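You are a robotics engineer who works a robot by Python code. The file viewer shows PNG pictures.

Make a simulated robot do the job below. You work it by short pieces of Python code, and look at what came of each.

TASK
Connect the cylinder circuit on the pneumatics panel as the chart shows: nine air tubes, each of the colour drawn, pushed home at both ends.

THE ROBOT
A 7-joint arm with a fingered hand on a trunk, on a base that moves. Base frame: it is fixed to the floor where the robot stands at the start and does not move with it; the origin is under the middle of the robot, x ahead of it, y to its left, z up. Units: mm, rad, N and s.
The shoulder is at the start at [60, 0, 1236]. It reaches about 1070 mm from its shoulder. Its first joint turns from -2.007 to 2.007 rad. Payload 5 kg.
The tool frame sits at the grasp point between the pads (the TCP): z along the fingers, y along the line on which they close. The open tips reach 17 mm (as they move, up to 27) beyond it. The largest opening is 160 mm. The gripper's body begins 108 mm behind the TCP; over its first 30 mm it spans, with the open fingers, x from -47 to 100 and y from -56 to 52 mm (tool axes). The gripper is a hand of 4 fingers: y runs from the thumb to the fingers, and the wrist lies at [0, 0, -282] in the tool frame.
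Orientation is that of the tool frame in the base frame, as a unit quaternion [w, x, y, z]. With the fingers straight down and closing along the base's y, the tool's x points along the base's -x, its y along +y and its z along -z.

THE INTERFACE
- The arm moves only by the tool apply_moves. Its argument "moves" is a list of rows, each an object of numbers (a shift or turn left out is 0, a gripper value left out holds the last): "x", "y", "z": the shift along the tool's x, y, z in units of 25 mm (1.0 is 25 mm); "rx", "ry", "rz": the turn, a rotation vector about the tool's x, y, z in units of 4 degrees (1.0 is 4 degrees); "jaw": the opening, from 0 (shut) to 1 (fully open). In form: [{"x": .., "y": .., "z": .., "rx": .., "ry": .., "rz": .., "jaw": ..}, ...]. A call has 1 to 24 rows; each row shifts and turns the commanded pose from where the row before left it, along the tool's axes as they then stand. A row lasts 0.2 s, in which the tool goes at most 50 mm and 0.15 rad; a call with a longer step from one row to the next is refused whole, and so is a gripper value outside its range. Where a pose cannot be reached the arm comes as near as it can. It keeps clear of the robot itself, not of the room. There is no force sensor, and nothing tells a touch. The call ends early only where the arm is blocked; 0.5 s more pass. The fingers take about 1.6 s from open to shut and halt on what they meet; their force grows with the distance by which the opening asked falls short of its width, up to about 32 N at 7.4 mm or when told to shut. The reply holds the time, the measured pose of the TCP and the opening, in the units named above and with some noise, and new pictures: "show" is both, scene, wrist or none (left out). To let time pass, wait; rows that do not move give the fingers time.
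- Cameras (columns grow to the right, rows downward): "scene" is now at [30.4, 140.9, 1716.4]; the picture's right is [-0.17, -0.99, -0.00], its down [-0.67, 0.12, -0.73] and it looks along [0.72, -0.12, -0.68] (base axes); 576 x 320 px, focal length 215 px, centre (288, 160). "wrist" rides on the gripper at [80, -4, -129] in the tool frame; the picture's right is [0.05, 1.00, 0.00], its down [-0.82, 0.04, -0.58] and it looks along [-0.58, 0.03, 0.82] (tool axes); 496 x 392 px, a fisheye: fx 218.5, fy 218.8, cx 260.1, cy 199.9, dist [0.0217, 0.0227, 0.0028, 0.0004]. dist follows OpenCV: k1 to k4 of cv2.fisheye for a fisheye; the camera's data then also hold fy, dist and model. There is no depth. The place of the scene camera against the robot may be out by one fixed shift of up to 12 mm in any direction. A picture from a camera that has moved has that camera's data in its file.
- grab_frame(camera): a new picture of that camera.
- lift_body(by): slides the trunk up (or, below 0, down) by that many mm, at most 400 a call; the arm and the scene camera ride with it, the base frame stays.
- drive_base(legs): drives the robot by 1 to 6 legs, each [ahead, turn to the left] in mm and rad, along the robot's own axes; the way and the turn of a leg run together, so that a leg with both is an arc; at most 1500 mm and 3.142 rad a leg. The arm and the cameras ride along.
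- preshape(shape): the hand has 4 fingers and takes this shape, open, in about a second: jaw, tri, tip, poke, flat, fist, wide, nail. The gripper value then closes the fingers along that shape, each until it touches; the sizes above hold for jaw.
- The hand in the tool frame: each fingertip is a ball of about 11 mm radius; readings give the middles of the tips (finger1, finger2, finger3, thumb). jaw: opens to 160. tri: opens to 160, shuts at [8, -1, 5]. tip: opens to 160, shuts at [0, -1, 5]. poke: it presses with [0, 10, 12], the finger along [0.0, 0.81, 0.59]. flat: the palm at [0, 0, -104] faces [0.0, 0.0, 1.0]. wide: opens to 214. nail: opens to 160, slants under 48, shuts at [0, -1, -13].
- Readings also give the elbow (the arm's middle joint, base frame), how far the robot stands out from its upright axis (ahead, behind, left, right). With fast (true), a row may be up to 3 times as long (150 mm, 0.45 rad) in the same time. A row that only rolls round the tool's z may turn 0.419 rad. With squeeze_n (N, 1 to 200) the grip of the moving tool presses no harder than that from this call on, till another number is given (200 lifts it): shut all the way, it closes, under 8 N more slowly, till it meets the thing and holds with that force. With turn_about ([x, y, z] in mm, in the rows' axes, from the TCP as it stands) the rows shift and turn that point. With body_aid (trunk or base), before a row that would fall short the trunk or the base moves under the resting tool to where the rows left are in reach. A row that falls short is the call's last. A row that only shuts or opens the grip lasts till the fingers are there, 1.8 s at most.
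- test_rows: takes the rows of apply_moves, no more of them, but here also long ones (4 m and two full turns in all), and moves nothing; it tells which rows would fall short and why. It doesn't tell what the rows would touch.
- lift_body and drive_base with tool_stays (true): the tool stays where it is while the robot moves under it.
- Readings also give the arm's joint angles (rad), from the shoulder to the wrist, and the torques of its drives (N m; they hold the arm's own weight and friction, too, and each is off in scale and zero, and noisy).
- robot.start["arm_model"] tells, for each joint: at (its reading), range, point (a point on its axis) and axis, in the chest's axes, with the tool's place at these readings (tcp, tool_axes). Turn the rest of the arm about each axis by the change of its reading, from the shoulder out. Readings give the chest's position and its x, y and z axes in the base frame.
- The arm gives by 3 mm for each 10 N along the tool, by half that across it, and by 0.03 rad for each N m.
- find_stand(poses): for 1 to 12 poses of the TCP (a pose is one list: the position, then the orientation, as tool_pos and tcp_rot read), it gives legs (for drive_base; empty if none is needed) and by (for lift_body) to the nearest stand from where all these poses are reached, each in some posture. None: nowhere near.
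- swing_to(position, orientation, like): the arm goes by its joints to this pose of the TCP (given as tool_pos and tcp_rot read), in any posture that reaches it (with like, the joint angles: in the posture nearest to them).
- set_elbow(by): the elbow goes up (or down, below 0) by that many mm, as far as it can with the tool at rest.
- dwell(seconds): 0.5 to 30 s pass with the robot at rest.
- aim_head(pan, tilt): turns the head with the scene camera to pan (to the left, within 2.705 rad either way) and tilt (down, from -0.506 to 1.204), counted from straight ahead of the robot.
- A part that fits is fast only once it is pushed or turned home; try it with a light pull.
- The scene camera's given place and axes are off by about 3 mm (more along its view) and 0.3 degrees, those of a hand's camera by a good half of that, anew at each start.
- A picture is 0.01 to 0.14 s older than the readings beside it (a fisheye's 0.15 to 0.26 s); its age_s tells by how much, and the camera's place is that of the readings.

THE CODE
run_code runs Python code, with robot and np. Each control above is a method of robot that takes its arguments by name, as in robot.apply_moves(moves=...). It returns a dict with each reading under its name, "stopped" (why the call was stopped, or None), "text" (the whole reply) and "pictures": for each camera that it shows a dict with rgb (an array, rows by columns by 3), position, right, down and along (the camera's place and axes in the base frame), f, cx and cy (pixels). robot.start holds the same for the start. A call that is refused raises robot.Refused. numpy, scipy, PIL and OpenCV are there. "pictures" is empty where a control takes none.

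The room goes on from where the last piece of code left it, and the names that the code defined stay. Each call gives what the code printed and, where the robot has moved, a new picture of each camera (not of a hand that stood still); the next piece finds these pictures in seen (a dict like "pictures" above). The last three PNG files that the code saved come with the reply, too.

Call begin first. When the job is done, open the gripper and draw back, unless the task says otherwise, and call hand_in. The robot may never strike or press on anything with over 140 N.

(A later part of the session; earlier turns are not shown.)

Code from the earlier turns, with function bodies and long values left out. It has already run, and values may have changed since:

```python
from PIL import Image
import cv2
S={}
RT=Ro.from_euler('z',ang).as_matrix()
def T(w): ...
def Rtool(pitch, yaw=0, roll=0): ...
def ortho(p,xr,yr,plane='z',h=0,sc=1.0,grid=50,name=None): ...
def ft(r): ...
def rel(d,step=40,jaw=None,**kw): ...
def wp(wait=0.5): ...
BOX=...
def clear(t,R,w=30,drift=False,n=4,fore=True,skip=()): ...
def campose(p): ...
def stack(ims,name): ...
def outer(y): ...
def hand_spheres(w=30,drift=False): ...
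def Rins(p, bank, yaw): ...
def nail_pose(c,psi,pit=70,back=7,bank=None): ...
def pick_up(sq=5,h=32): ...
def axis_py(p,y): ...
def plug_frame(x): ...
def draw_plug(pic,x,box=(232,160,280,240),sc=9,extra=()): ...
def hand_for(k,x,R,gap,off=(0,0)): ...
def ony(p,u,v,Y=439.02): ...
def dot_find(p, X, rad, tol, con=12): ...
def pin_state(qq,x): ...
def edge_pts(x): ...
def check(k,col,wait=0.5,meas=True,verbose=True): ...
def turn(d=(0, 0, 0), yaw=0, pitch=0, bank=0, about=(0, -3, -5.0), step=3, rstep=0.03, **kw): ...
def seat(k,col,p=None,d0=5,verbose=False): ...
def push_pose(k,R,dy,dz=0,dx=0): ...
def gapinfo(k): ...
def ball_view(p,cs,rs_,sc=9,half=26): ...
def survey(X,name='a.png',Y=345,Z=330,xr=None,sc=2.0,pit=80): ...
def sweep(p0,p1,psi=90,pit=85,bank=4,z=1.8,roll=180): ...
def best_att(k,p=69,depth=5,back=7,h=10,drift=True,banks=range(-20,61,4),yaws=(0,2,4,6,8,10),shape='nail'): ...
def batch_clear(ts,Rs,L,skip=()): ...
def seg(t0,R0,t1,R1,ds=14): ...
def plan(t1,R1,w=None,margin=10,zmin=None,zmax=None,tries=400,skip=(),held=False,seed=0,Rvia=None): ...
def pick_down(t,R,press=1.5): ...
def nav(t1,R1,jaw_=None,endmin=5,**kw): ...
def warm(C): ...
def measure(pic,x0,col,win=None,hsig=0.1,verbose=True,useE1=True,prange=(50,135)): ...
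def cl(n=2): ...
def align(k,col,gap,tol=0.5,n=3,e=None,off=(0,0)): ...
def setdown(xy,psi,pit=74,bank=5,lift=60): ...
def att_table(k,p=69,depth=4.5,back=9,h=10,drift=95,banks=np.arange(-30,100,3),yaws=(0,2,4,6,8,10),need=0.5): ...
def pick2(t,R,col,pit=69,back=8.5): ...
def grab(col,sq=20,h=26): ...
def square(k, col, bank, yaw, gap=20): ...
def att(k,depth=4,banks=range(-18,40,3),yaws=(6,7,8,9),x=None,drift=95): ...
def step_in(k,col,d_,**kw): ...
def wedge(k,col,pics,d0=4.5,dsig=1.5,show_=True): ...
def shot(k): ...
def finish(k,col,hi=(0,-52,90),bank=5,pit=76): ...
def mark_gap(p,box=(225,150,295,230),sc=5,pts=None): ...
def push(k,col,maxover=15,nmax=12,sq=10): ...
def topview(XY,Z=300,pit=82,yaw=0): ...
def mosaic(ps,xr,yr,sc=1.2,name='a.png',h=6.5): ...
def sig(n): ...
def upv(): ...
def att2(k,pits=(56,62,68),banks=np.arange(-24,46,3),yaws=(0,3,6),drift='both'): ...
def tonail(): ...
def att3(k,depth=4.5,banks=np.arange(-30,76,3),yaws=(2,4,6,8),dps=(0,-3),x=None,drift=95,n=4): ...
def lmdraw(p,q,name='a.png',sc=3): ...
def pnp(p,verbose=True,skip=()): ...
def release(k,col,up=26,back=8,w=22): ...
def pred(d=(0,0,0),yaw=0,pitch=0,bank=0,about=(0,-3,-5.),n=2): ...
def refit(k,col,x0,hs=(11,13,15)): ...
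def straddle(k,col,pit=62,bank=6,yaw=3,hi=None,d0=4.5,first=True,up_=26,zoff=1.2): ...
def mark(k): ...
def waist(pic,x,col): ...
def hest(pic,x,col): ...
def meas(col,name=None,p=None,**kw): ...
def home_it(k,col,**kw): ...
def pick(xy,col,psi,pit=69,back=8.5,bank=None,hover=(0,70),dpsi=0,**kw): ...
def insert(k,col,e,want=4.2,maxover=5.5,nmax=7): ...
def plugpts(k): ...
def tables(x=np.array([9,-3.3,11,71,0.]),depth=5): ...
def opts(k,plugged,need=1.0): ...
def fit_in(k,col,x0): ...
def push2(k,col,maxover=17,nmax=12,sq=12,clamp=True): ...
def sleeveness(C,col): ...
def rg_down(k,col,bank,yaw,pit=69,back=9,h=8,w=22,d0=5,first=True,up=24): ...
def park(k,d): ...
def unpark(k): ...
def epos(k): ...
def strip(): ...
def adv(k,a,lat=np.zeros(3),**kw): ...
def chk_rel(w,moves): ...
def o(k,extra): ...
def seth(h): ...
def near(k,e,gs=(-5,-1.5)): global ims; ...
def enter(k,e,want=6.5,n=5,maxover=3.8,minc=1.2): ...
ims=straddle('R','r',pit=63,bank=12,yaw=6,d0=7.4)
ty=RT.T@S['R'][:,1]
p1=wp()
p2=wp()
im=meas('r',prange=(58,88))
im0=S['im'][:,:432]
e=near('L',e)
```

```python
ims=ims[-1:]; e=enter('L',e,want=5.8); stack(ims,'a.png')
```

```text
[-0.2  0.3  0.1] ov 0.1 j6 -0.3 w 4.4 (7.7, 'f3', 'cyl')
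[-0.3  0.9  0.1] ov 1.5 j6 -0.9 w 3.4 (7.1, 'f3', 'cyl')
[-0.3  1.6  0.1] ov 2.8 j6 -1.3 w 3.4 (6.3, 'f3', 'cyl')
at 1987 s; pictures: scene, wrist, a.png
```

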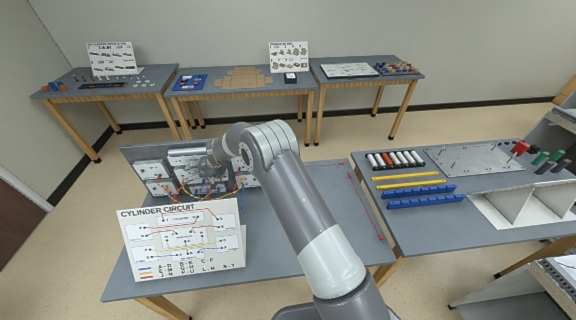

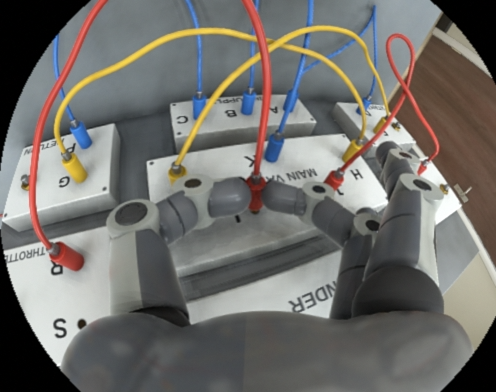

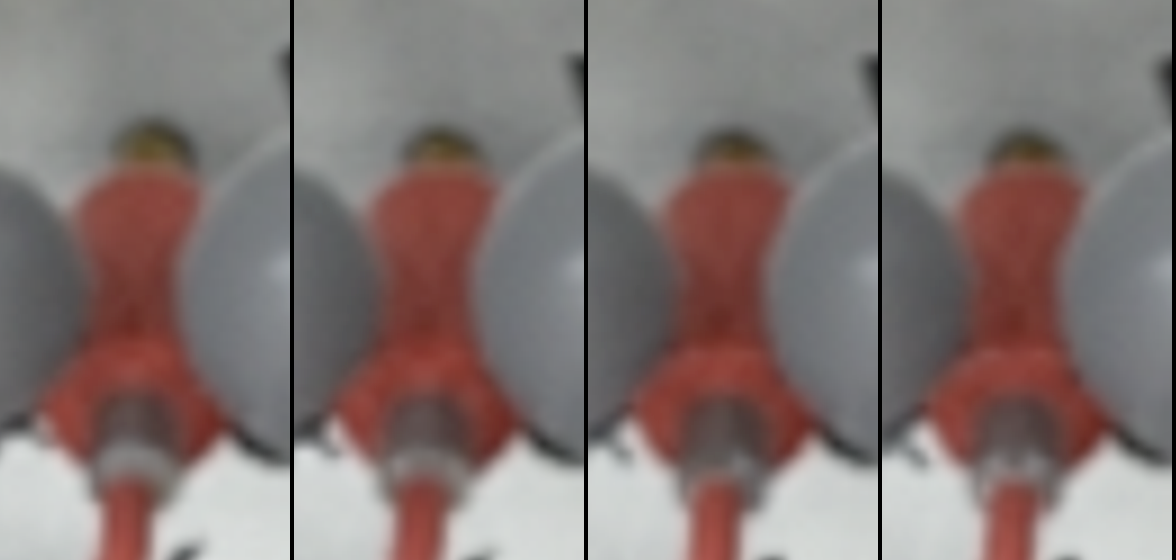

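```python
turn([0,-S['over']-12,0],step=3); e,ax=check('L','r'); print(hest(S['pic'],S['x'],'r')); Image.fromarray(S['im']).save('a.png')
```

```text
plug in hand [ 8.7 -3.5 10.7 69.9 -0. ] res [ 0.2 -0.6 -0.2  0.2] w 5.7 20.8
pnp [ 1.3  0.5 -1.5] {'L': 0.1, 'ret01': 0.1, 'ret11': 0.0, 'air11': 0.1, 'main01': 0.0, 'main10': 0.4}
  tip-port [  0.9  -10.25   1.45] axis yaw,up [6.5 5.5] (3.7, [[29, 94, 5], [0, 12, -11], [-30, 92, 5], [0, -17, -13]]) [-4.12, -31.52, 1.13, -11.63, 0.68, -1.07, -0.25]
waist 6.5 h 11.9 width 3.7
11.92333333333333
at 1989 s; pictures: scene, wrist, a.png
```

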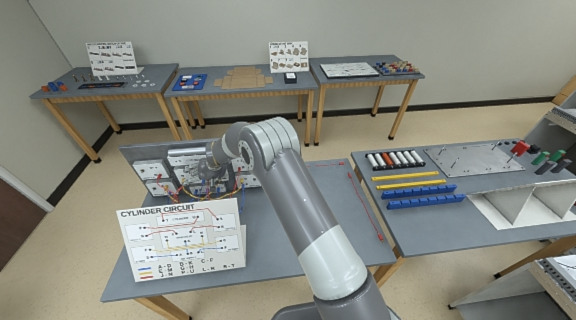

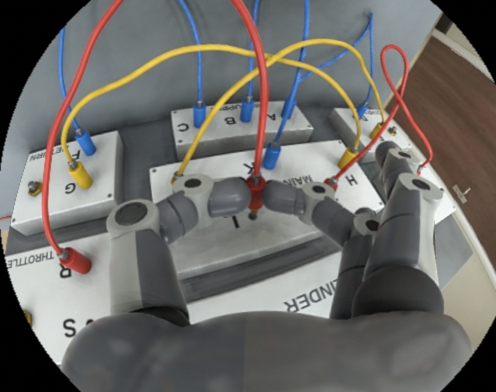

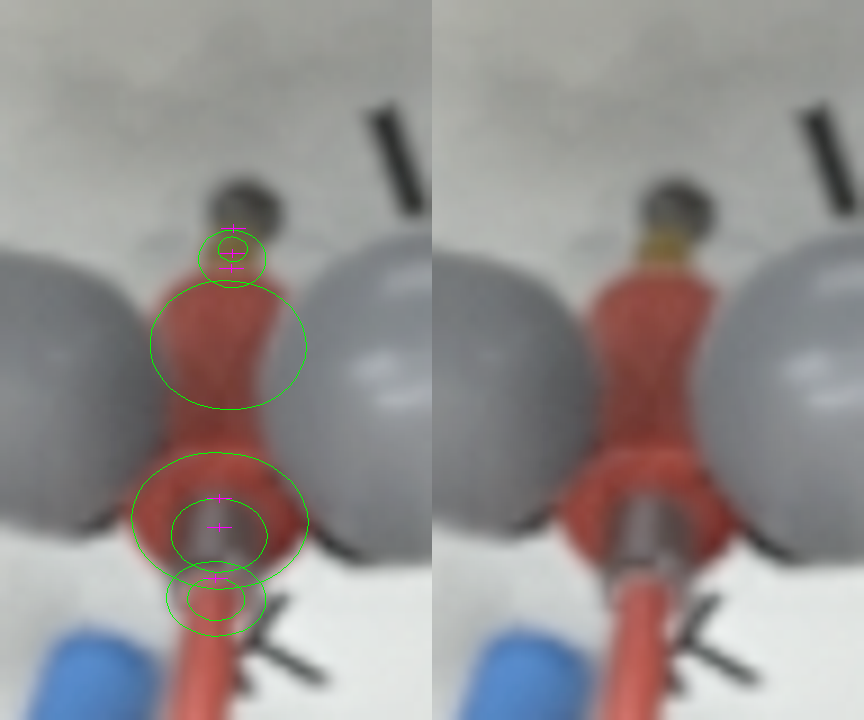

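```python
seth(11.8); turn([0,-7,0],step=3); e,ax=check('L','r'); print(hest(S['pic'],S['x'],'r'))
e,ax=square('L','r',22.5,7.5+S['x'][4],gap=17); e,ax=align('L','r',16,e=e); im0=S['im'][:,:432]
for d in(16,20,22,23.5): print(d,pred([0,d,0],n=3))
e=near('L',e); stack([im0]+ims,'a.png')
```

```text
plug in hand [10.2 -3.4 11.8 68.9 -0.1] res [ 0.4 -1.6 -0.6  0.7] w 5.9 21.2
pnp [ 0.1 -0.3 -1.5] {'L': 0.1, 'ret01': 0.1, 'ret11': 0.1, 'air11': 0.1, 'main01': 0.1, 'main10': 0.4}
  tip-port [ -0.24 -16.09  -0.18] axis yaw,up [6.8 4.6] (3.7, [[29, 94, 5], [0, 12, -11], [-30, 92, 5], [0, -17, -13]]) [-4.61, -31.88, 1.75, -11.7, 0.73, -1.08, 0.0]
waist 6.6 h 11.8 width 3.7
11.756666666666664
  tip-port [  0.61 -17.53  -0.42] axis yaw,up [6.9 3.4] (3.7, [[29, 94, 5], [0, 12, -11], [-30, 92, 5], [0, -17, -13]]) [-4.53, -32.16, 1.98, -10.76, 0.64, -1.14, -0.11]
  tip-port [  0.46 -15.75  -0.1 ] axis yaw,up [6.8 3.3] (3.7, [[29, 94, 5], [0, 12, -11], [-30, 92, 5], [0, -17, -13]]) [-3.98, -32.48, 1.2, -11.85, 0.6, -1.13, -0.04]
x [10.  -3.5 11.8 69.1 -0. ] [(15.6, 'th', 'ferM'), (17.7, 'th', 'plugM')]
16 [(7.5, 'f3', 'cyl'), (8.4, 'f3', 'main'), (9.6, 'th', 'plugM')]
20 [(3.6, 'f3', 'cyl'), (5.5, 'f3', 'main'), (8.6, 'th', 'plugM')]
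22 [(1.6, 'f3', 'cyl'), (4.2, 'f3', 'main'), (8.3, 'th', 'plugM')]
23.5 [(0.1, 'f3', 'cyl'), (3.4, 'f3', 'main'), (8.2, 'th', 'plugM')]
[-1.3 -4.9  0.3]
[ 0.  -2.4 -0.2]
at 1997 s; pictures: scene, wrist, a.png
```

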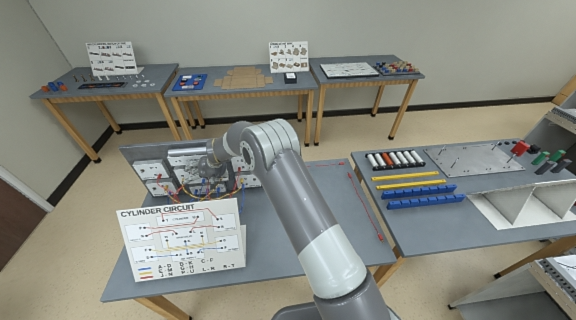

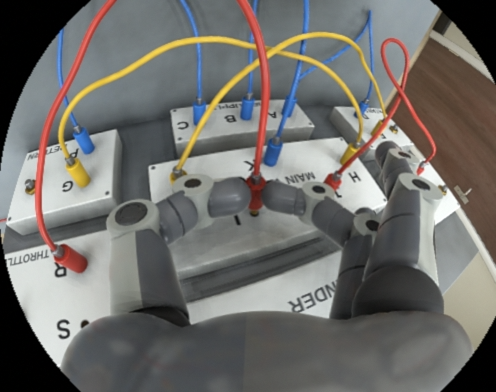

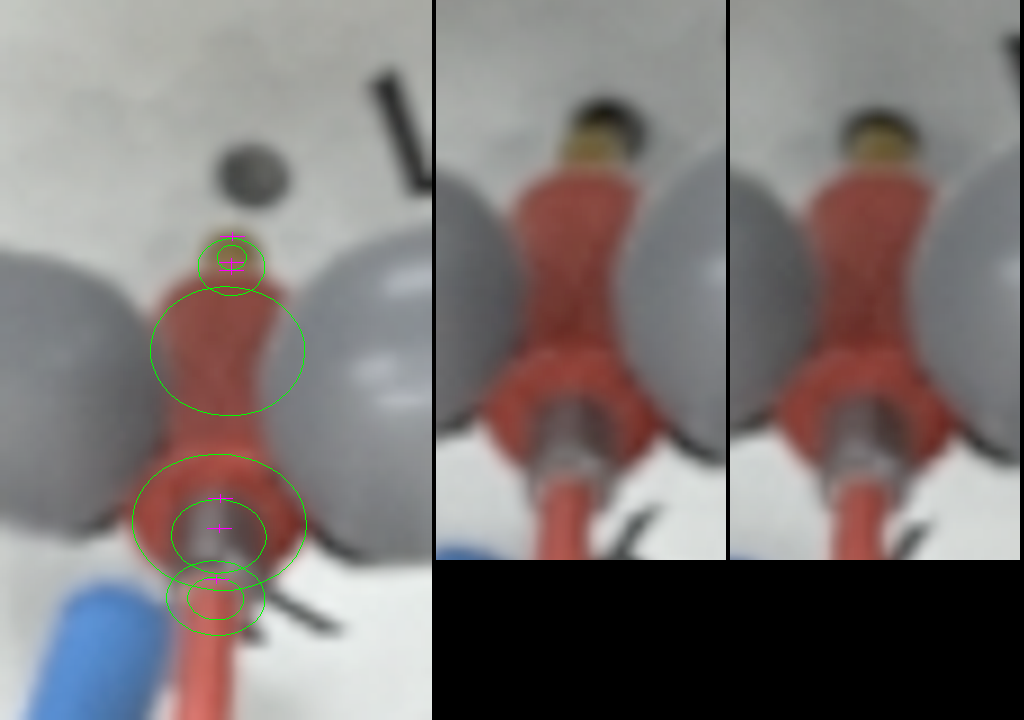

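```python
u=upv(); ims=[]; e=adv('L',1.6,0.6*u-0.5*e*[1,0,1]); e=adv('L',1.8,0.5*(0.6*u-e)*[1,0,1]); e=adv('L',1.8,0.5*(0.5*u-e)*[1,0,1]); stack(ims,'a.png')
```

```text
[ 0.7 -0.3  1. ] ov -0.5 j6 -0.1 w 3.7 (7.4, 'f3', 'cyl')
[0.7 1.3 0.6] ov -0.3 j6 -0.1 w 3.8 (6.5, 'f3', 'cyl')
[0.7 1.5 1. ] ov 1.3 j6 -0.8 w 3.5 (6.1, 'f3', 'cyl')
at 2002 s; pictures: scene, wrist, a.png
```

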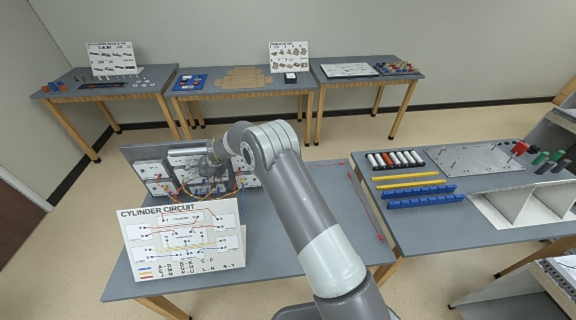

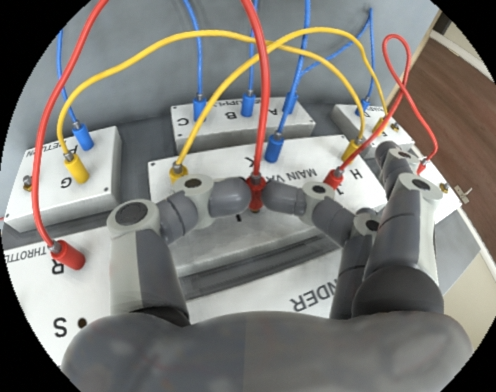

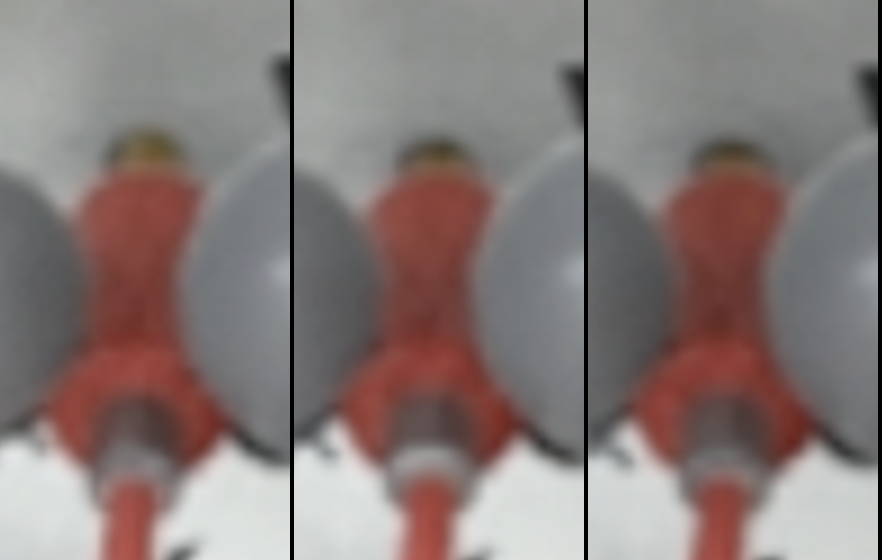

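```python
ims=[]
for i in range(4):
    c=cl(1)[0]; yw=0.7 if c[0]<2.6 else 0
    e=adv('L',1.7,0.3*(0.5*u-e)*[1,0,1],yaw=yw*u[2],pitch=-yw*u[0])
    if S['over']>4.2 or e[1]>5.5: break
stack(ims,'a.png')
```

```text
[0.4 2.  0.6] ov 2.5 j6 -1.5 w 3.2 (5.7, 'f3', 'cyl')
[0.2 2.5 0.3] ov 3.7 j6 -1.8 w 3.2 (5.2, 'f3', 'cyl')
[0.1 3.4 0. ] ov 4.5 j6 -2.3 w 3.2 (4.4, 'f3', 'cyl')
at 2005 s; pictures: scene, wrist, a.png
```

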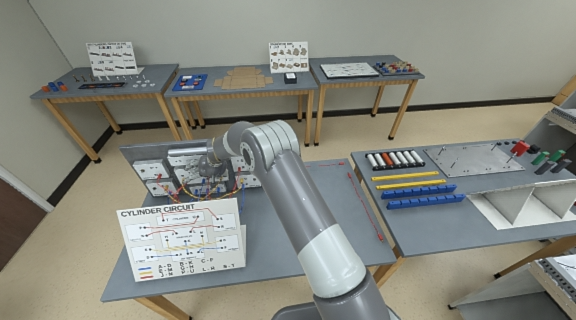

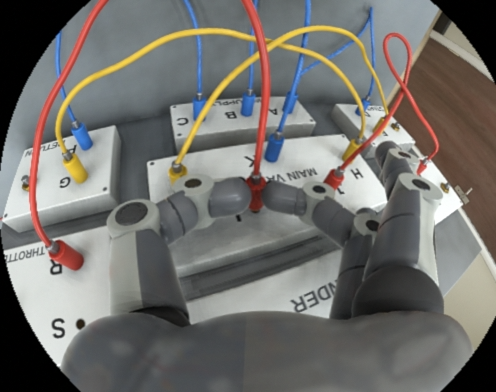

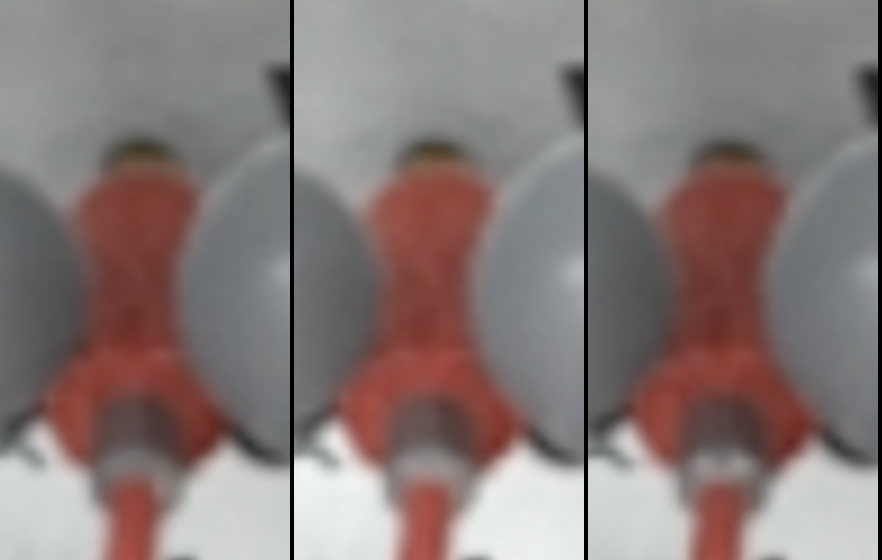

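```python
print(np.round(np.array(S['r']['joint torques'])-S['j0'],2),S['r']['fingertips'],cl(5))
im=refit('L','r',S['x'],hs=(11,12,13,14)); 
w=Image.fromarray(S['pic']['rgb'][::-1,::-1]).crop((20,130,300,300)).resize((1120,680),Image.BICUBIC); stack([im[:,432:],np.array(w)],'a.png')
```

```text
[ 4.3  -1.78 -4.22 -4.5  -0.27 -2.34  0.19] [[29.4, 94.3, 4.9], [-0.2, 12.1, -10.8], [-29.8, 94.0, 4.6], [-0.1, -17.2, -12.9]] [(4.4, 'f3', 'cyl'), (6.0, 'f3', 'main'), (9.2, 'th', 'plugM'), (11.4, 'th', 'ferM'), (15.2, 'th', 'main')]
11 [ 8.5 -3.6 11.  74.2  0.8] tip [1.4 2.6 3.8] at face [1.6 0.  3.4] [5.6 8.2]
12 [ 9.5 -3.6 12.  74.8  0.7] tip [1.1 3.8 3.4] at face [1.4 0.  2.8] [5.3 8.7]
13 [10.5 -3.6 13.  75.4  0.7] tip [0.7 4.9 3. ] at face [1.2 0.  2.2] [5.1 9.3]
14 [11.4 -3.6 14.  76.   0.7] tip [0.4 6.  2.6] at face [0.9 0.  1.6] [4.8 9.8]
[-0.37, -34.19, -2.48, -16.38, 0.44, -3.38, 0.08] 3.2 [(4.4, 'f3', 'cyl'), (6.0, 'f3', 'main')]
at 2005 s; pictures: a.png
```

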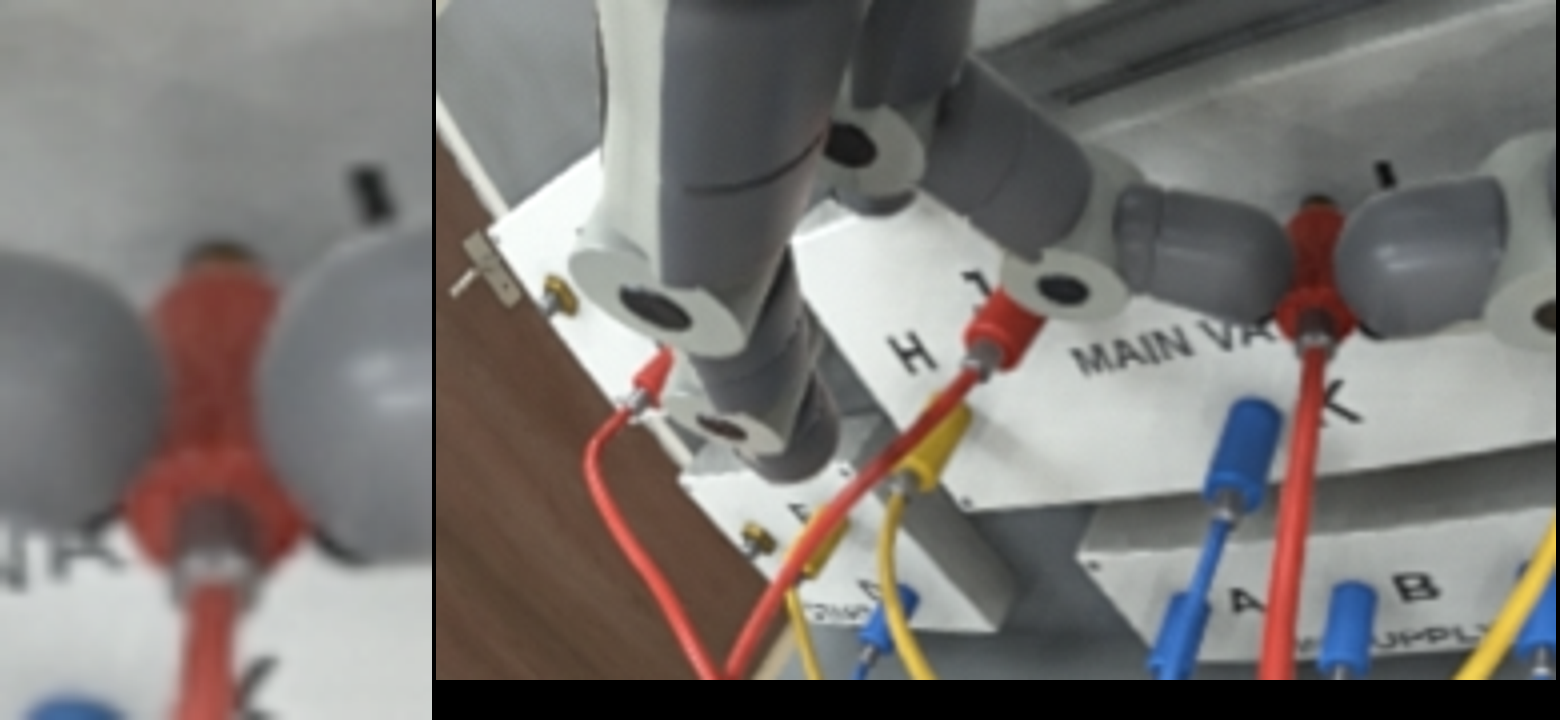

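```python
ims=[]; ty=RT.T@S['R'][:,1]; ty[1]=0
c,a,n=plug_frame(S['x'])
e=adv('L',0.0,ty*1.3,yaw=-1.0*u[2],pitch=1.0*u[0],about=c+a*24)
e=adv('L',0.8,ty*0.6+u*0.6)
stack(ims,'a.png')
```

```text
[-0.4  6.2  0.4] ov 1.7 j6 -1.6 w 3.4 (-0.1, 'f3', 'cyl')
[-0.5  6.3  0.4] ov 2.4 j6 -1.8 w 3.4 (-0.3, 'f3', 'cyl')
at 2007 s; pictures: scene, wrist, a.png
```

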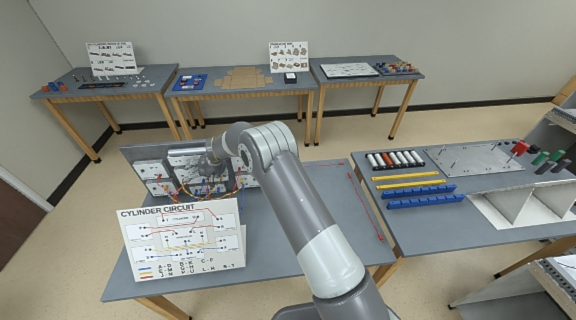

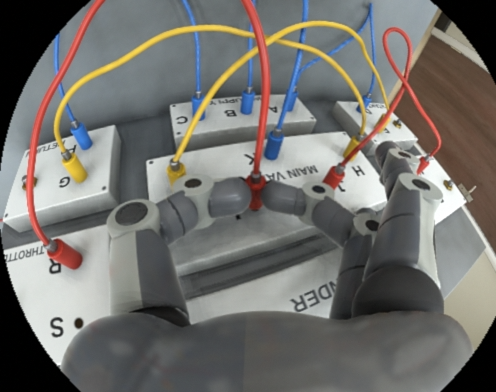

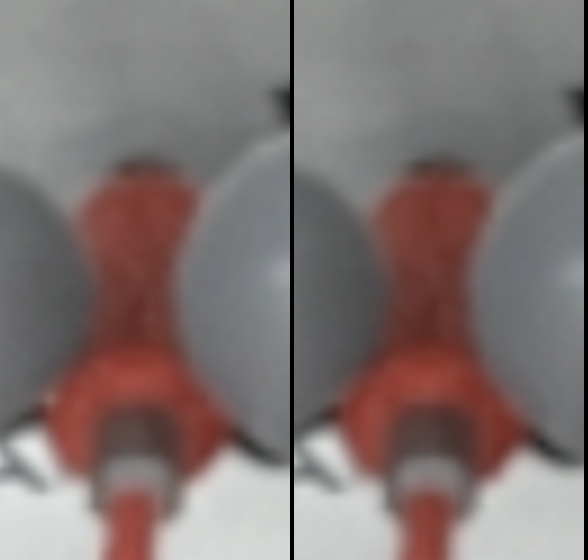

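```python
turn([0,-2.0,0],yaw=0.6*u[2],pitch=-0.6*u[0],step=2); e=epos('L'); print(np.round(e,1),cl()); S['over']=0
cp,cR=campose(S['qq'])
for dr in(102,110,118): print(dr,clear(cp,cR,12,dr,n=2,fore=False))
chk_rel(16,[s*(u*26+[0,-8,0]) for s in(0,0.3,0.6,1)])
```

```text
[-0.4  6.1  0.6] [(0.6, 'f3', 'cyl'), (4.1, 'f3', 'main')]
102 [(0.3, 'f3', 'cyl'), (7.4, 'th', 'plugM')]
110 [(1.8, 'f3', 'cyl'), (7.4, 'th', 'plugM')]
118 [(4.6, 'f3', 'cyl'), (7.4, 'th', 'plugM')]
[ 0. -0.  0.] [(6.5, 'th', 'plugM'), (7.6, 'f3', 'cyl'), (9.3, 'th', 'ferM')]
[ 3. -2.  7.] [(10.0, 'f3', 'cyl'), (14.0, 'th', 'plugM'), (14.5, 'th', 'main')]
[ 6. -5. 14.] [(12.5, 'f3', 'cyl'), (17.0, 'th', 'main'), (18.6, 'f3', 'cylb')]
[10. -8. 24.] [(15.8, 'f3', 'cyl'), (18.1, 'f3', 'cylb'), (20.3, 'th', 'main')]
at 2009 s; pictures: scene, wrist
```

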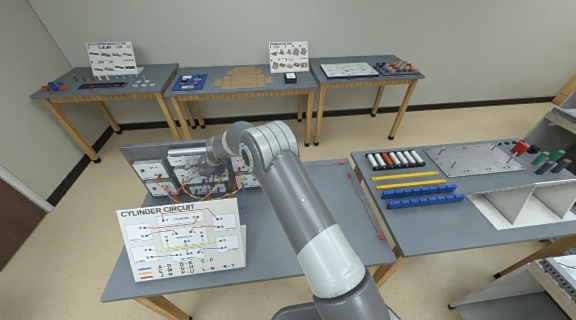

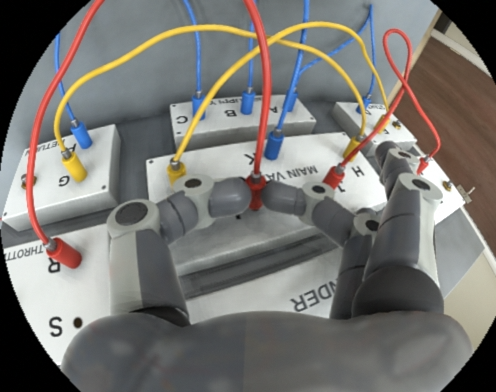

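```python
ims=release('L','r',w=16); stack(ims,'a.png'); att2('L',pits=(62,),yaws=(3,6,8))
```

```text
wedge L d,dx,dz [ 6.   2.  -1.5] misfit 0.03
L pit 62 yaw 3 [(18, 2.8), (15, 2.6), (21, 0.1), (12, -0.1), (24, -1.2)]
L pit 62 yaw 6 [(15, 6.8), (18, 6.7), (12, 4.7), (21, 4.7), (24, 3.9)]
L pit 62 yaw 8 [(15, 9.8), (18, 9.6), (12, 8.0), (21, 7.9), (24, 7.3)]
at 2013 s; pictures: scene, wrist, a.png
```

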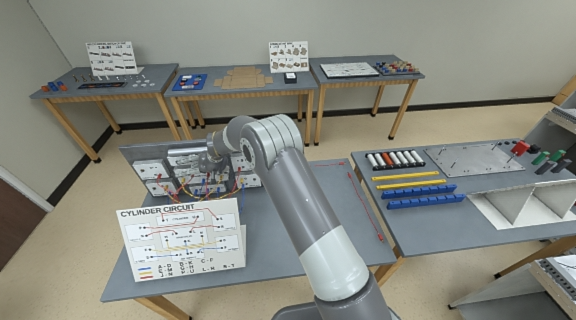

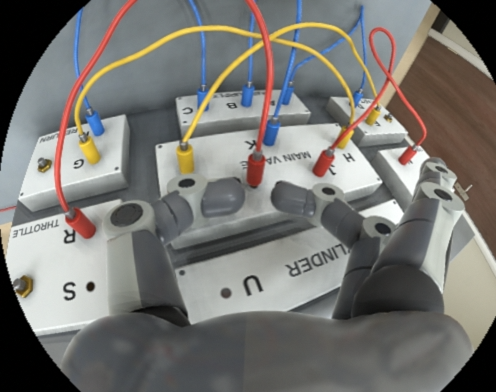

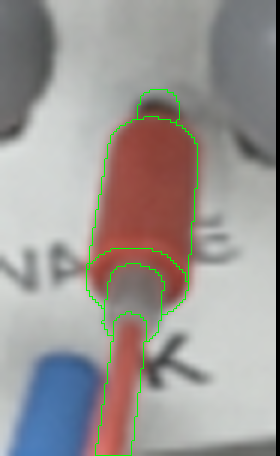

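```python
ims=straddle('L','r',pit=63,bank=16,yaw=6,d0=6); stack(ims,'a.png')
```

```text
wedge L d,dx,dz [ 8.2  1.3 -4. ] misfit 0.02
wedge L d,dx,dz [ 8.3  1.1 -3.6] misfit 0.02
gap [  1.6 -41.3  -4.1] want [  1.3 -41.8  -3.2] [(19.6, 'thtip', 'plugM'), (19.9, 'thtip', 'ferM')]
at 2023 s; pictures: scene, wrist, a.png
```

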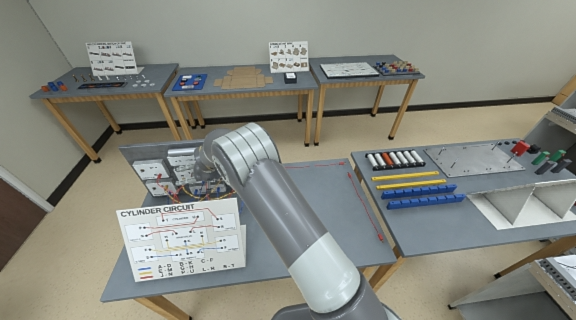

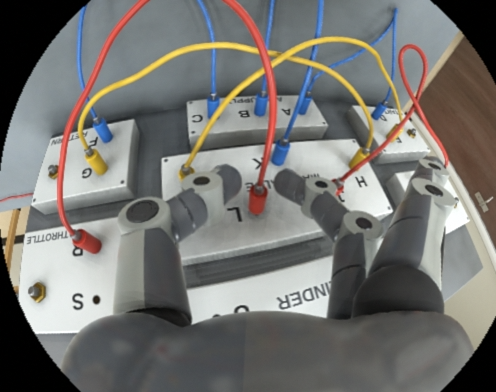

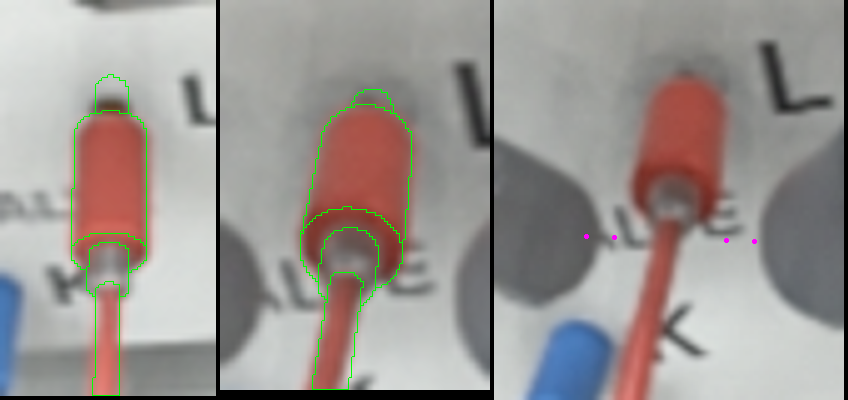

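```python
turn([-0.5,0.2,1.3],step=2); shot('L'); print(np.round(gapinfo('L'),1)); home=home_it('L','r',bank=3)
```

```text
[  1.4 -41.2  -2.2]
clamp w 2.5 [  0.9 -41.7  -2.2]
(0.2,-41.0,-0.9) ov3 w3.2 j-1.2 | (-0.3,-40.0,-1.1) ov5 w3.5 j-2.5 | (-0.2,-39.1,-0.5) ov7 w3.6 j-3.2 | (-0.5,-37.9,0.1) ov9 w3.6 j-4.1 | (-0.6,-33.8,-0.3) ov8 w3.6 j-3.4 | (-0.8,-33.5,-0.5) ov10 w3.4 j-4.0 (7.1, 'f3', 'main')
home
wedge L d,dx,dz [13.8  0.9 -0.3] misfit 0.01
seat L depth 13.2 [13.3 13.9 12.5] view 54
['A', 'B', 'C', 'D', 'E', 'F', 'G', 'H', 'J', 'K', 'L', 'M', 'N', 'R']
at 2041 s; pictures: scene, wrist, b.png
```

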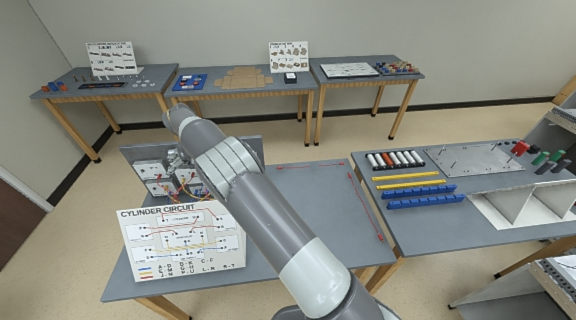

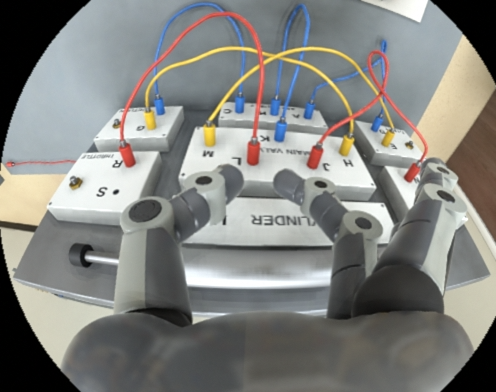

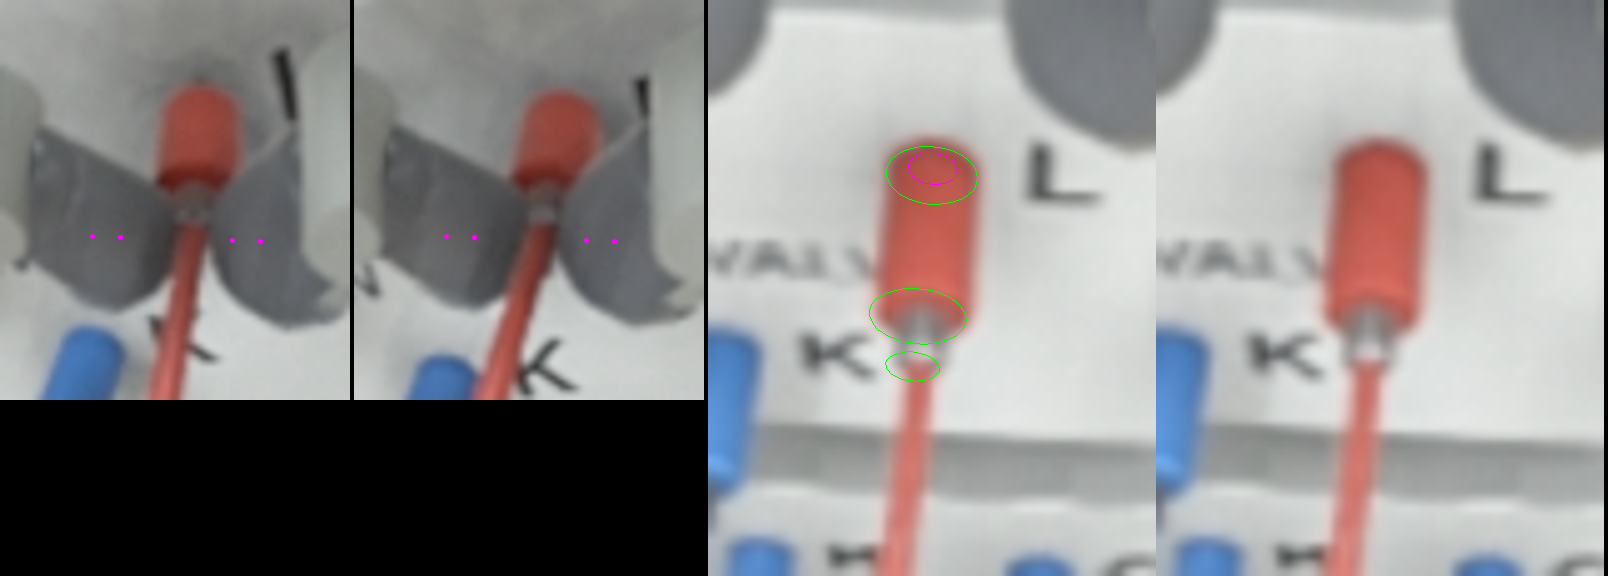

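```python
nav([520,330,330],Rtool(78,0,180),step=25); tonail()
for pt in(64,69,74):
    print('pitch',pt); att3('S',depth=6.5,banks=np.arange(-30,96,3),yaws=(6,8,10),dps=(0,),x=np.array([9.5,-3,11.3,pt,0.]),n=6)
for k in 'UPT': att3(k,depth=6.5,banks=np.arange(0,90,3),yaws=(0,2,4),dps=(0,),x=np.array([9,-3,11.3,71,0.]),n=5)
print(BOX)
```

```text
pitch 64
S dp 0 yaw 6 [(81, 0.1), (78, -0.3), (75, -1.0), (84, -1.4), (-12, -1.4), (72, -1.9)] [(0.1, 'f3', 'cylb'), (0.9, 'th', 'plugR')]
S dp 0 yaw 8 [(-12, 1.8), (78, 1.3), (81, 0.8), (75, 0.7), (-9, 0.1), (72, 0.0)] [(1.8, 'f3', 'cyl'), (3.1, 'f3', 'main')]
S dp 0 yaw 10 [(-12, 4.9), (78, 3.1), (75, 3.0), (-9, 2.7), (72, 2.5), (-15, 2.4)] [(4.9, 'f3', 'cyl'), (5.4, 'f3', 'main')]
pitch 69
S dp 0 yaw 6 [(81, -0.2), (78, -0.7), (84, -1.3), (75, -1.5), (-12, -1.7), (-9, -2.1)] [(-0.2, 'f3', 'cylb'), (1.0, 'th', 'plugR')]
S dp 0 yaw 8 [(-12, 1.1), (-9, 1.1), (78, 1.1), (81, 0.8), (75, 0.5), (72, -0.3)] [(1.1, 'f3', 'main'), (1.4, 'f3', 'cyl')]
S dp 0 yaw 10 [(-9, 4.3), (-12, 3.8), (78, 3.2), (75, 2.9), (72, 2.4), (-6, 2.1)] [(4.3, 'f3', 'cyl'), (7.2, 'f3', 'main')]
pitch 74
S dp 0 yaw 6 [(81, -0.5), (78, -0.9), (84, -1.3), (75, -1.7), (-9, -2.5), (-6, -2.5)] [(-0.5, 'f3', 'cylb'), (1.0, 'th', 'plugR')]
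S dp 0 yaw 8 [(78, 1.1), (81, 0.9), (-9, 0.7), (-6, 0.7), (75, 0.5), (-12, -0.1)] [(1.1, 'f3', 'cylb'), (3.2, 'th', 'plugR')]
S dp 0 yaw 10 [(-9, 3.9), (-6, 3.9), (78, 3.3), (75, 3.1), (-12, 2.9), (72, 2.6)] [(3.9, 'f3', 'cyl'), (5.6, 'f3', 'main')]
U dp 0 yaw 0 [(69, 13.7), (66, 13.3), (63, 13.0), (72, 12.9), (60, 12.8)] [(13.7, 'f3', 'back'), (14.7, 'f3', 'cylb')]
U dp 0 yaw 2 [(66, 15.8), (63, 15.5), (69, 15.5), (60, 15.4), (72, 13.9)] [(15.8, 'th', 'cyl'), (16.3, 'thtip', 'cyl')]
U dp 0 yaw 4 [(69, 15.0), (72, 14.9), (66, 14.6), (63, 14.3), (60, 14.2)] [(15.0, 'th', 'cyl'), (15.8, 'thtip', 'cyl')]
P dp 0 yaw 0 [(36, 12.8), (39, 12.8), (45, 12.8), (42, 12.8), (30, 12.8)] [(12.8, 'f3', 'back'), (16.8, 'thtip', 'thrL')]
P dp 0 yaw 2 [(45, 16.2), (36, 16.2), (42, 16.2), (48, 16.2), (39, 16.2)] [(16.2, 'f3', 'back'), (16.3, 'thtip', 'thrL')]
P dp 0 yaw 4 [(36, 15.8), (39, 15.8), (30, 15.8), (42, 15.8), (33, 15.8)] [(15.8, 'thtip', 'thrL'), (16.1, 'palm', 'cylb')]
T dp 0 yaw 0 [(69, 13.7), (66, 13.3), (63, 13.0), (72, 12.9), (60, 12.8)] [(13.7, 'f3', 'back'), (14.7, 'f3', 'cylb')]
T dp 0 yaw 2 [(66, 15.8), (69, 15.5), (63, 15.4), (60, 15.2), (57, 15.0)] [(15.8, 'th', 'cyl'), (16.3, 'thtip', 'cyl')]
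T dp 0 yaw 4 [(69, 15.0), (72, 14.9), (66, 14.6), (63, 14.2), (60, 13.8)] [(15.0, 'th', 'cyl'), (15.8, 'thtip', 'cyl')]
{'start': (66, 185.5, 439, 470, 37.5, 131.7), 'thrL': (66, 185.5, 439, 470, 162.7, 257.6), 'ret': (488.2, 607.7, 439, 470, 37.5, 131.7), 'thrR': (488.2, 607.7, 439, 470, 162.7, 257.6), 'air': (252.1, 421.7, 439, 470, 18.6, 81.2), 'main': (221.8, 451.8, 439, 470, 105.5, 209.2), 'cyl': (221.7, 452, 439, 470, 233.5, 286), 'cylb': (238, 545, 439, 470, 286, 320), 'back': (37, 638, 468, 487, 0, 346), 'footL': (50, 110, 487, 610, 0, 32), 'footR': (560, 625, 487, 610, 0, 32), 'cbase': (106, 529, 50, 243, 0, 4), 'table': (-10, 1900, 0, 630, -40, 0), 'k1': (88.5, 97.5, 427, 440, 92.5, 101.5), 'k2': (88.5, 97.5, 427, 440, 218.0, 227.0), 'k3': (576.1, 585.1, 427, 440, 92.5, 101.5), 'k4': (576.1, 585.1, 427, 440, 218.0, 227.0), 'next': (1190, 2400, 0, 630, 0, 60), 'k1n': (85.5, 100.5, 435, 440, 88.5, 105.5), 'k2n': (85.5, 100.5, 435, 440, 214.0, 231.0), 'k3n': (573.1, 588.1, 435, 440, 88.5, 105.5), 'k4n': (573.1, 588.1, 435, 440, 214.0, 231.0)}
at 2047 s; pictures: scene, wrist
```

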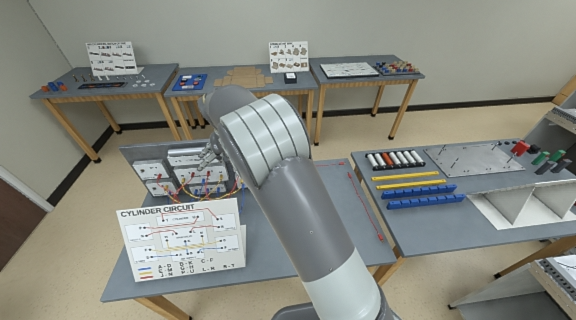

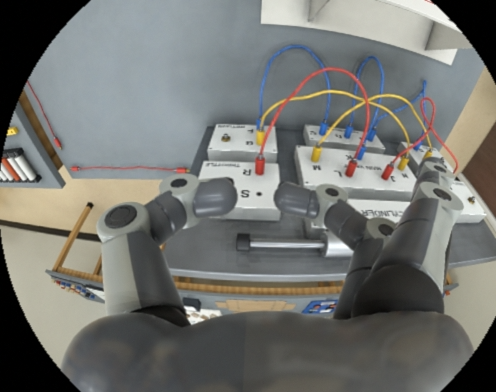

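```python
nav([800,300,300],Rtool(76,0,180),step=30)
pa=topview((1040,470),190,pit=72,yaw=0); pb=topview((1110,470),130,pit=70,yaw=0)
Image.fromarray(np.hstack([pa['rgb'][::-1,::-1],pb['rgb'][::-1,::-1]])).resize((1984,784),Image.BICUBIC).save('a.png')
print(T(pa['position']),T(pb['position']),S['r']['joint angles'])
L_,N_=hand_spheres(24,False); t,R=nail_pose((1113,482),90,66,10); P_=L_[:,:3]@(RT.T@R).T+t; o_=np.argsort(-(P_[:,0]+L_[:,3]))[:8]; print([(N_[i],np.round(P_[i]).tolist(),L_[i,3]) for i in o_]); m_=P_[:,2]<75; i=np.argmax((P_[:,0]+L_[:,3])*m_); print(N_[i],P_[i],L_[i,3])
```

```text
[1044.303  354.44   288.9  ] [1113.995  351.33   224.2  ] [0.4, 1.133, -0.145, 0.997, 0.182, 0.859, -2.478]
[(np.str_('th'), [1186.0, 457.0, 42.0], np.float64(15.0)), (np.str_('th'), [1186.0, 457.0, 42.0], np.float64(15.0)), (np.str_('th'), [1179.0, 461.0, 32.0], np.float64(14.666666666666666)), (np.str_('th'), [1175.0, 450.0, 59.0], np.float64(15.666666666666666)), (np.str_('th'), [1172.0, 466.0, 22.0], np.float64(14.333333333333334)), (np.str_('th'), [1164.0, 443.0, 75.0], np.float64(16.333333333333332)), (np.str_('wrist'), [1134.0, 363.0, 259.0], np.float64(47.0)), (np.str_('palm'), [1156.0, 439.0, 146.0], np.float64(25.0))]
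th [1185.747  456.544   42.326] 15.0
at 2055 s; pictures: scene, wrist, a.png
```

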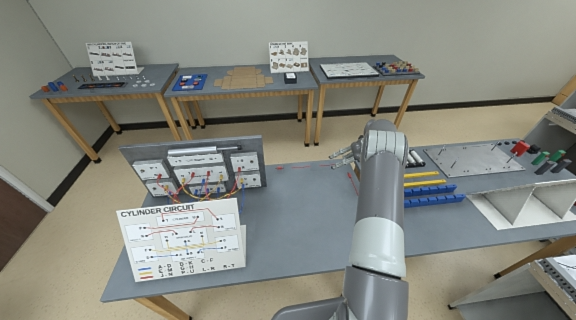

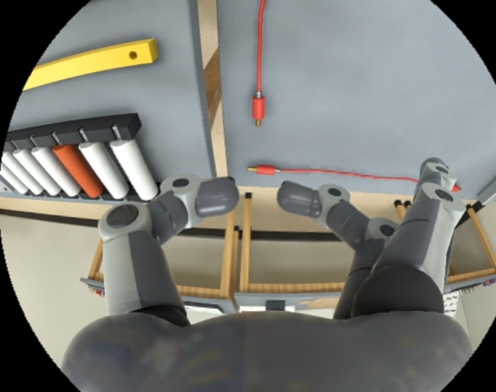

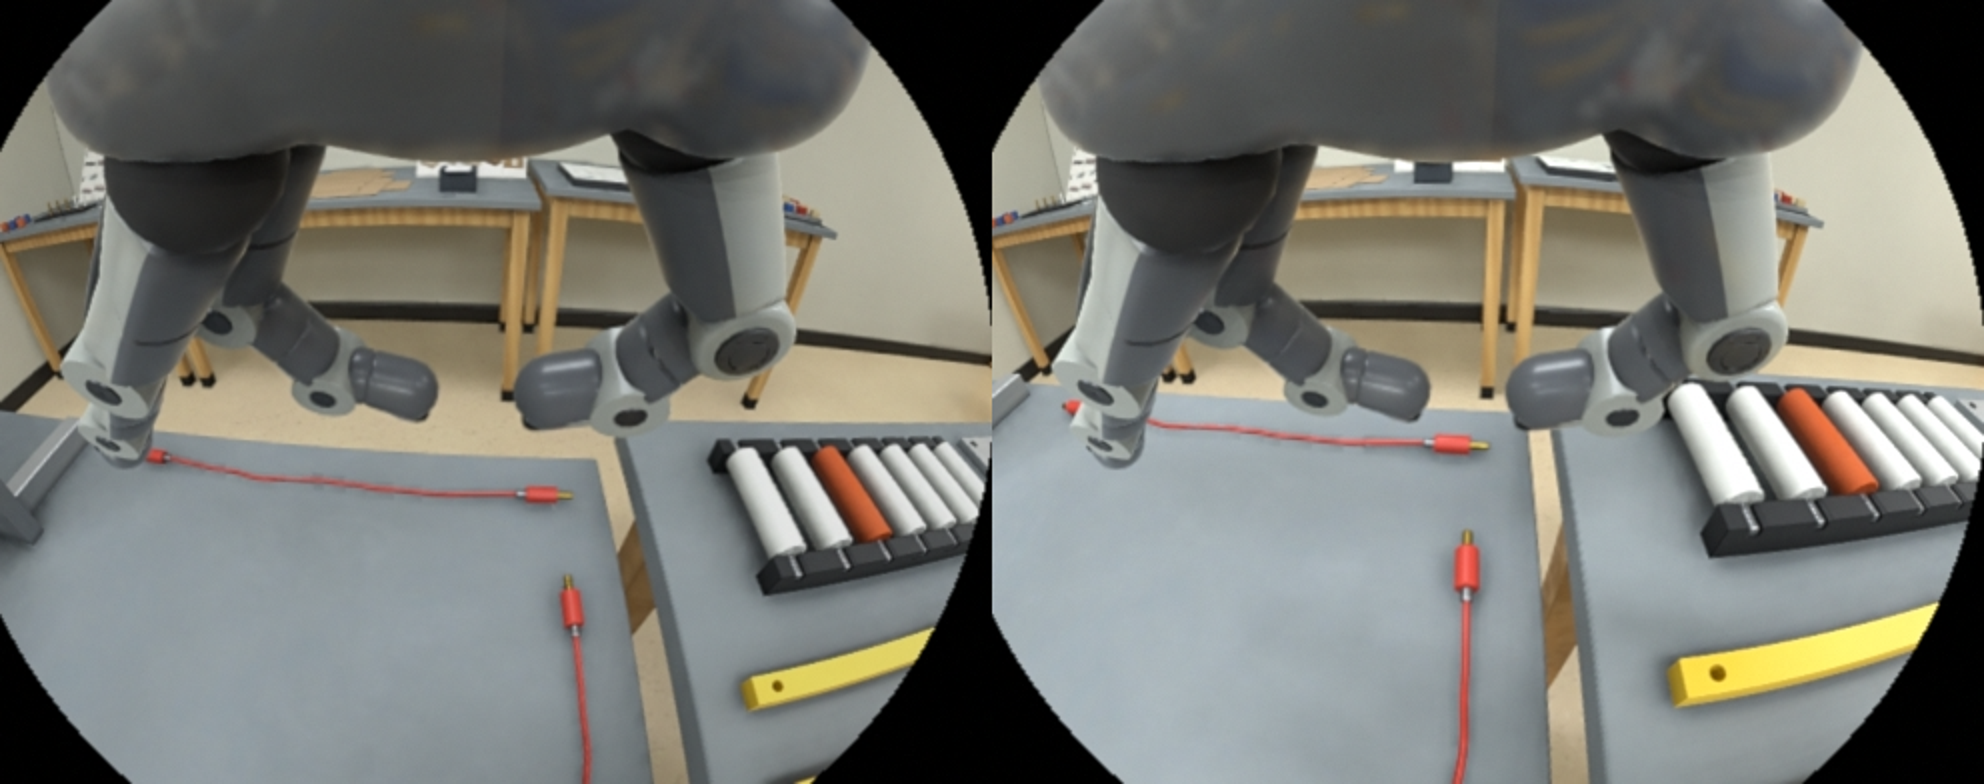

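```python
def rayT(p,x,y):
    uv=np.array([[[495-(x-0.5)/2,391-(y-0.5)/2]]],float); K=np.array([[p['f'],0,p['cx']],[0,p['fy'],p['cy']],[0,0,1]]); n=cv2.fisheye.undistortPoints(uv,K,np.array(p['dist'],float))[0,0]
    return T(p['position']),RT.T@(n[0]*p['right']+n[1]*p['down']+p['along'])
def tri(a,b):
    (o1,d1),(o2,d2)=a,b; s=np.linalg.solve(np.array([[d1[0],-d2[0]],[d1[2],-d2[2]]]),(o2-o1)[[0,2]]); return np.round(o1+s[0]*d1,1)
print('top edge',tri(rayT(pa,671,600),rayT(pb,583,600)),tri(rayT(pa,698,700),rayT(pb,596,700)))
print('own edge',tri(rayT(pa,626,600),rayT(pb,547,600)))
ims=[np.array(ortho(p,(1080,1260),(380,640),h=hh,sc=2,grid=10)) for hh in(40,55) for p in(pa,pb)]; stack(ims,'a.png')
```

```text
top edge [1155.9  455.3   69. ] [1155.   396.1   75.2]
own edge [1152.8  485.9    7.8]
at 2055 s; pictures: a.png
```

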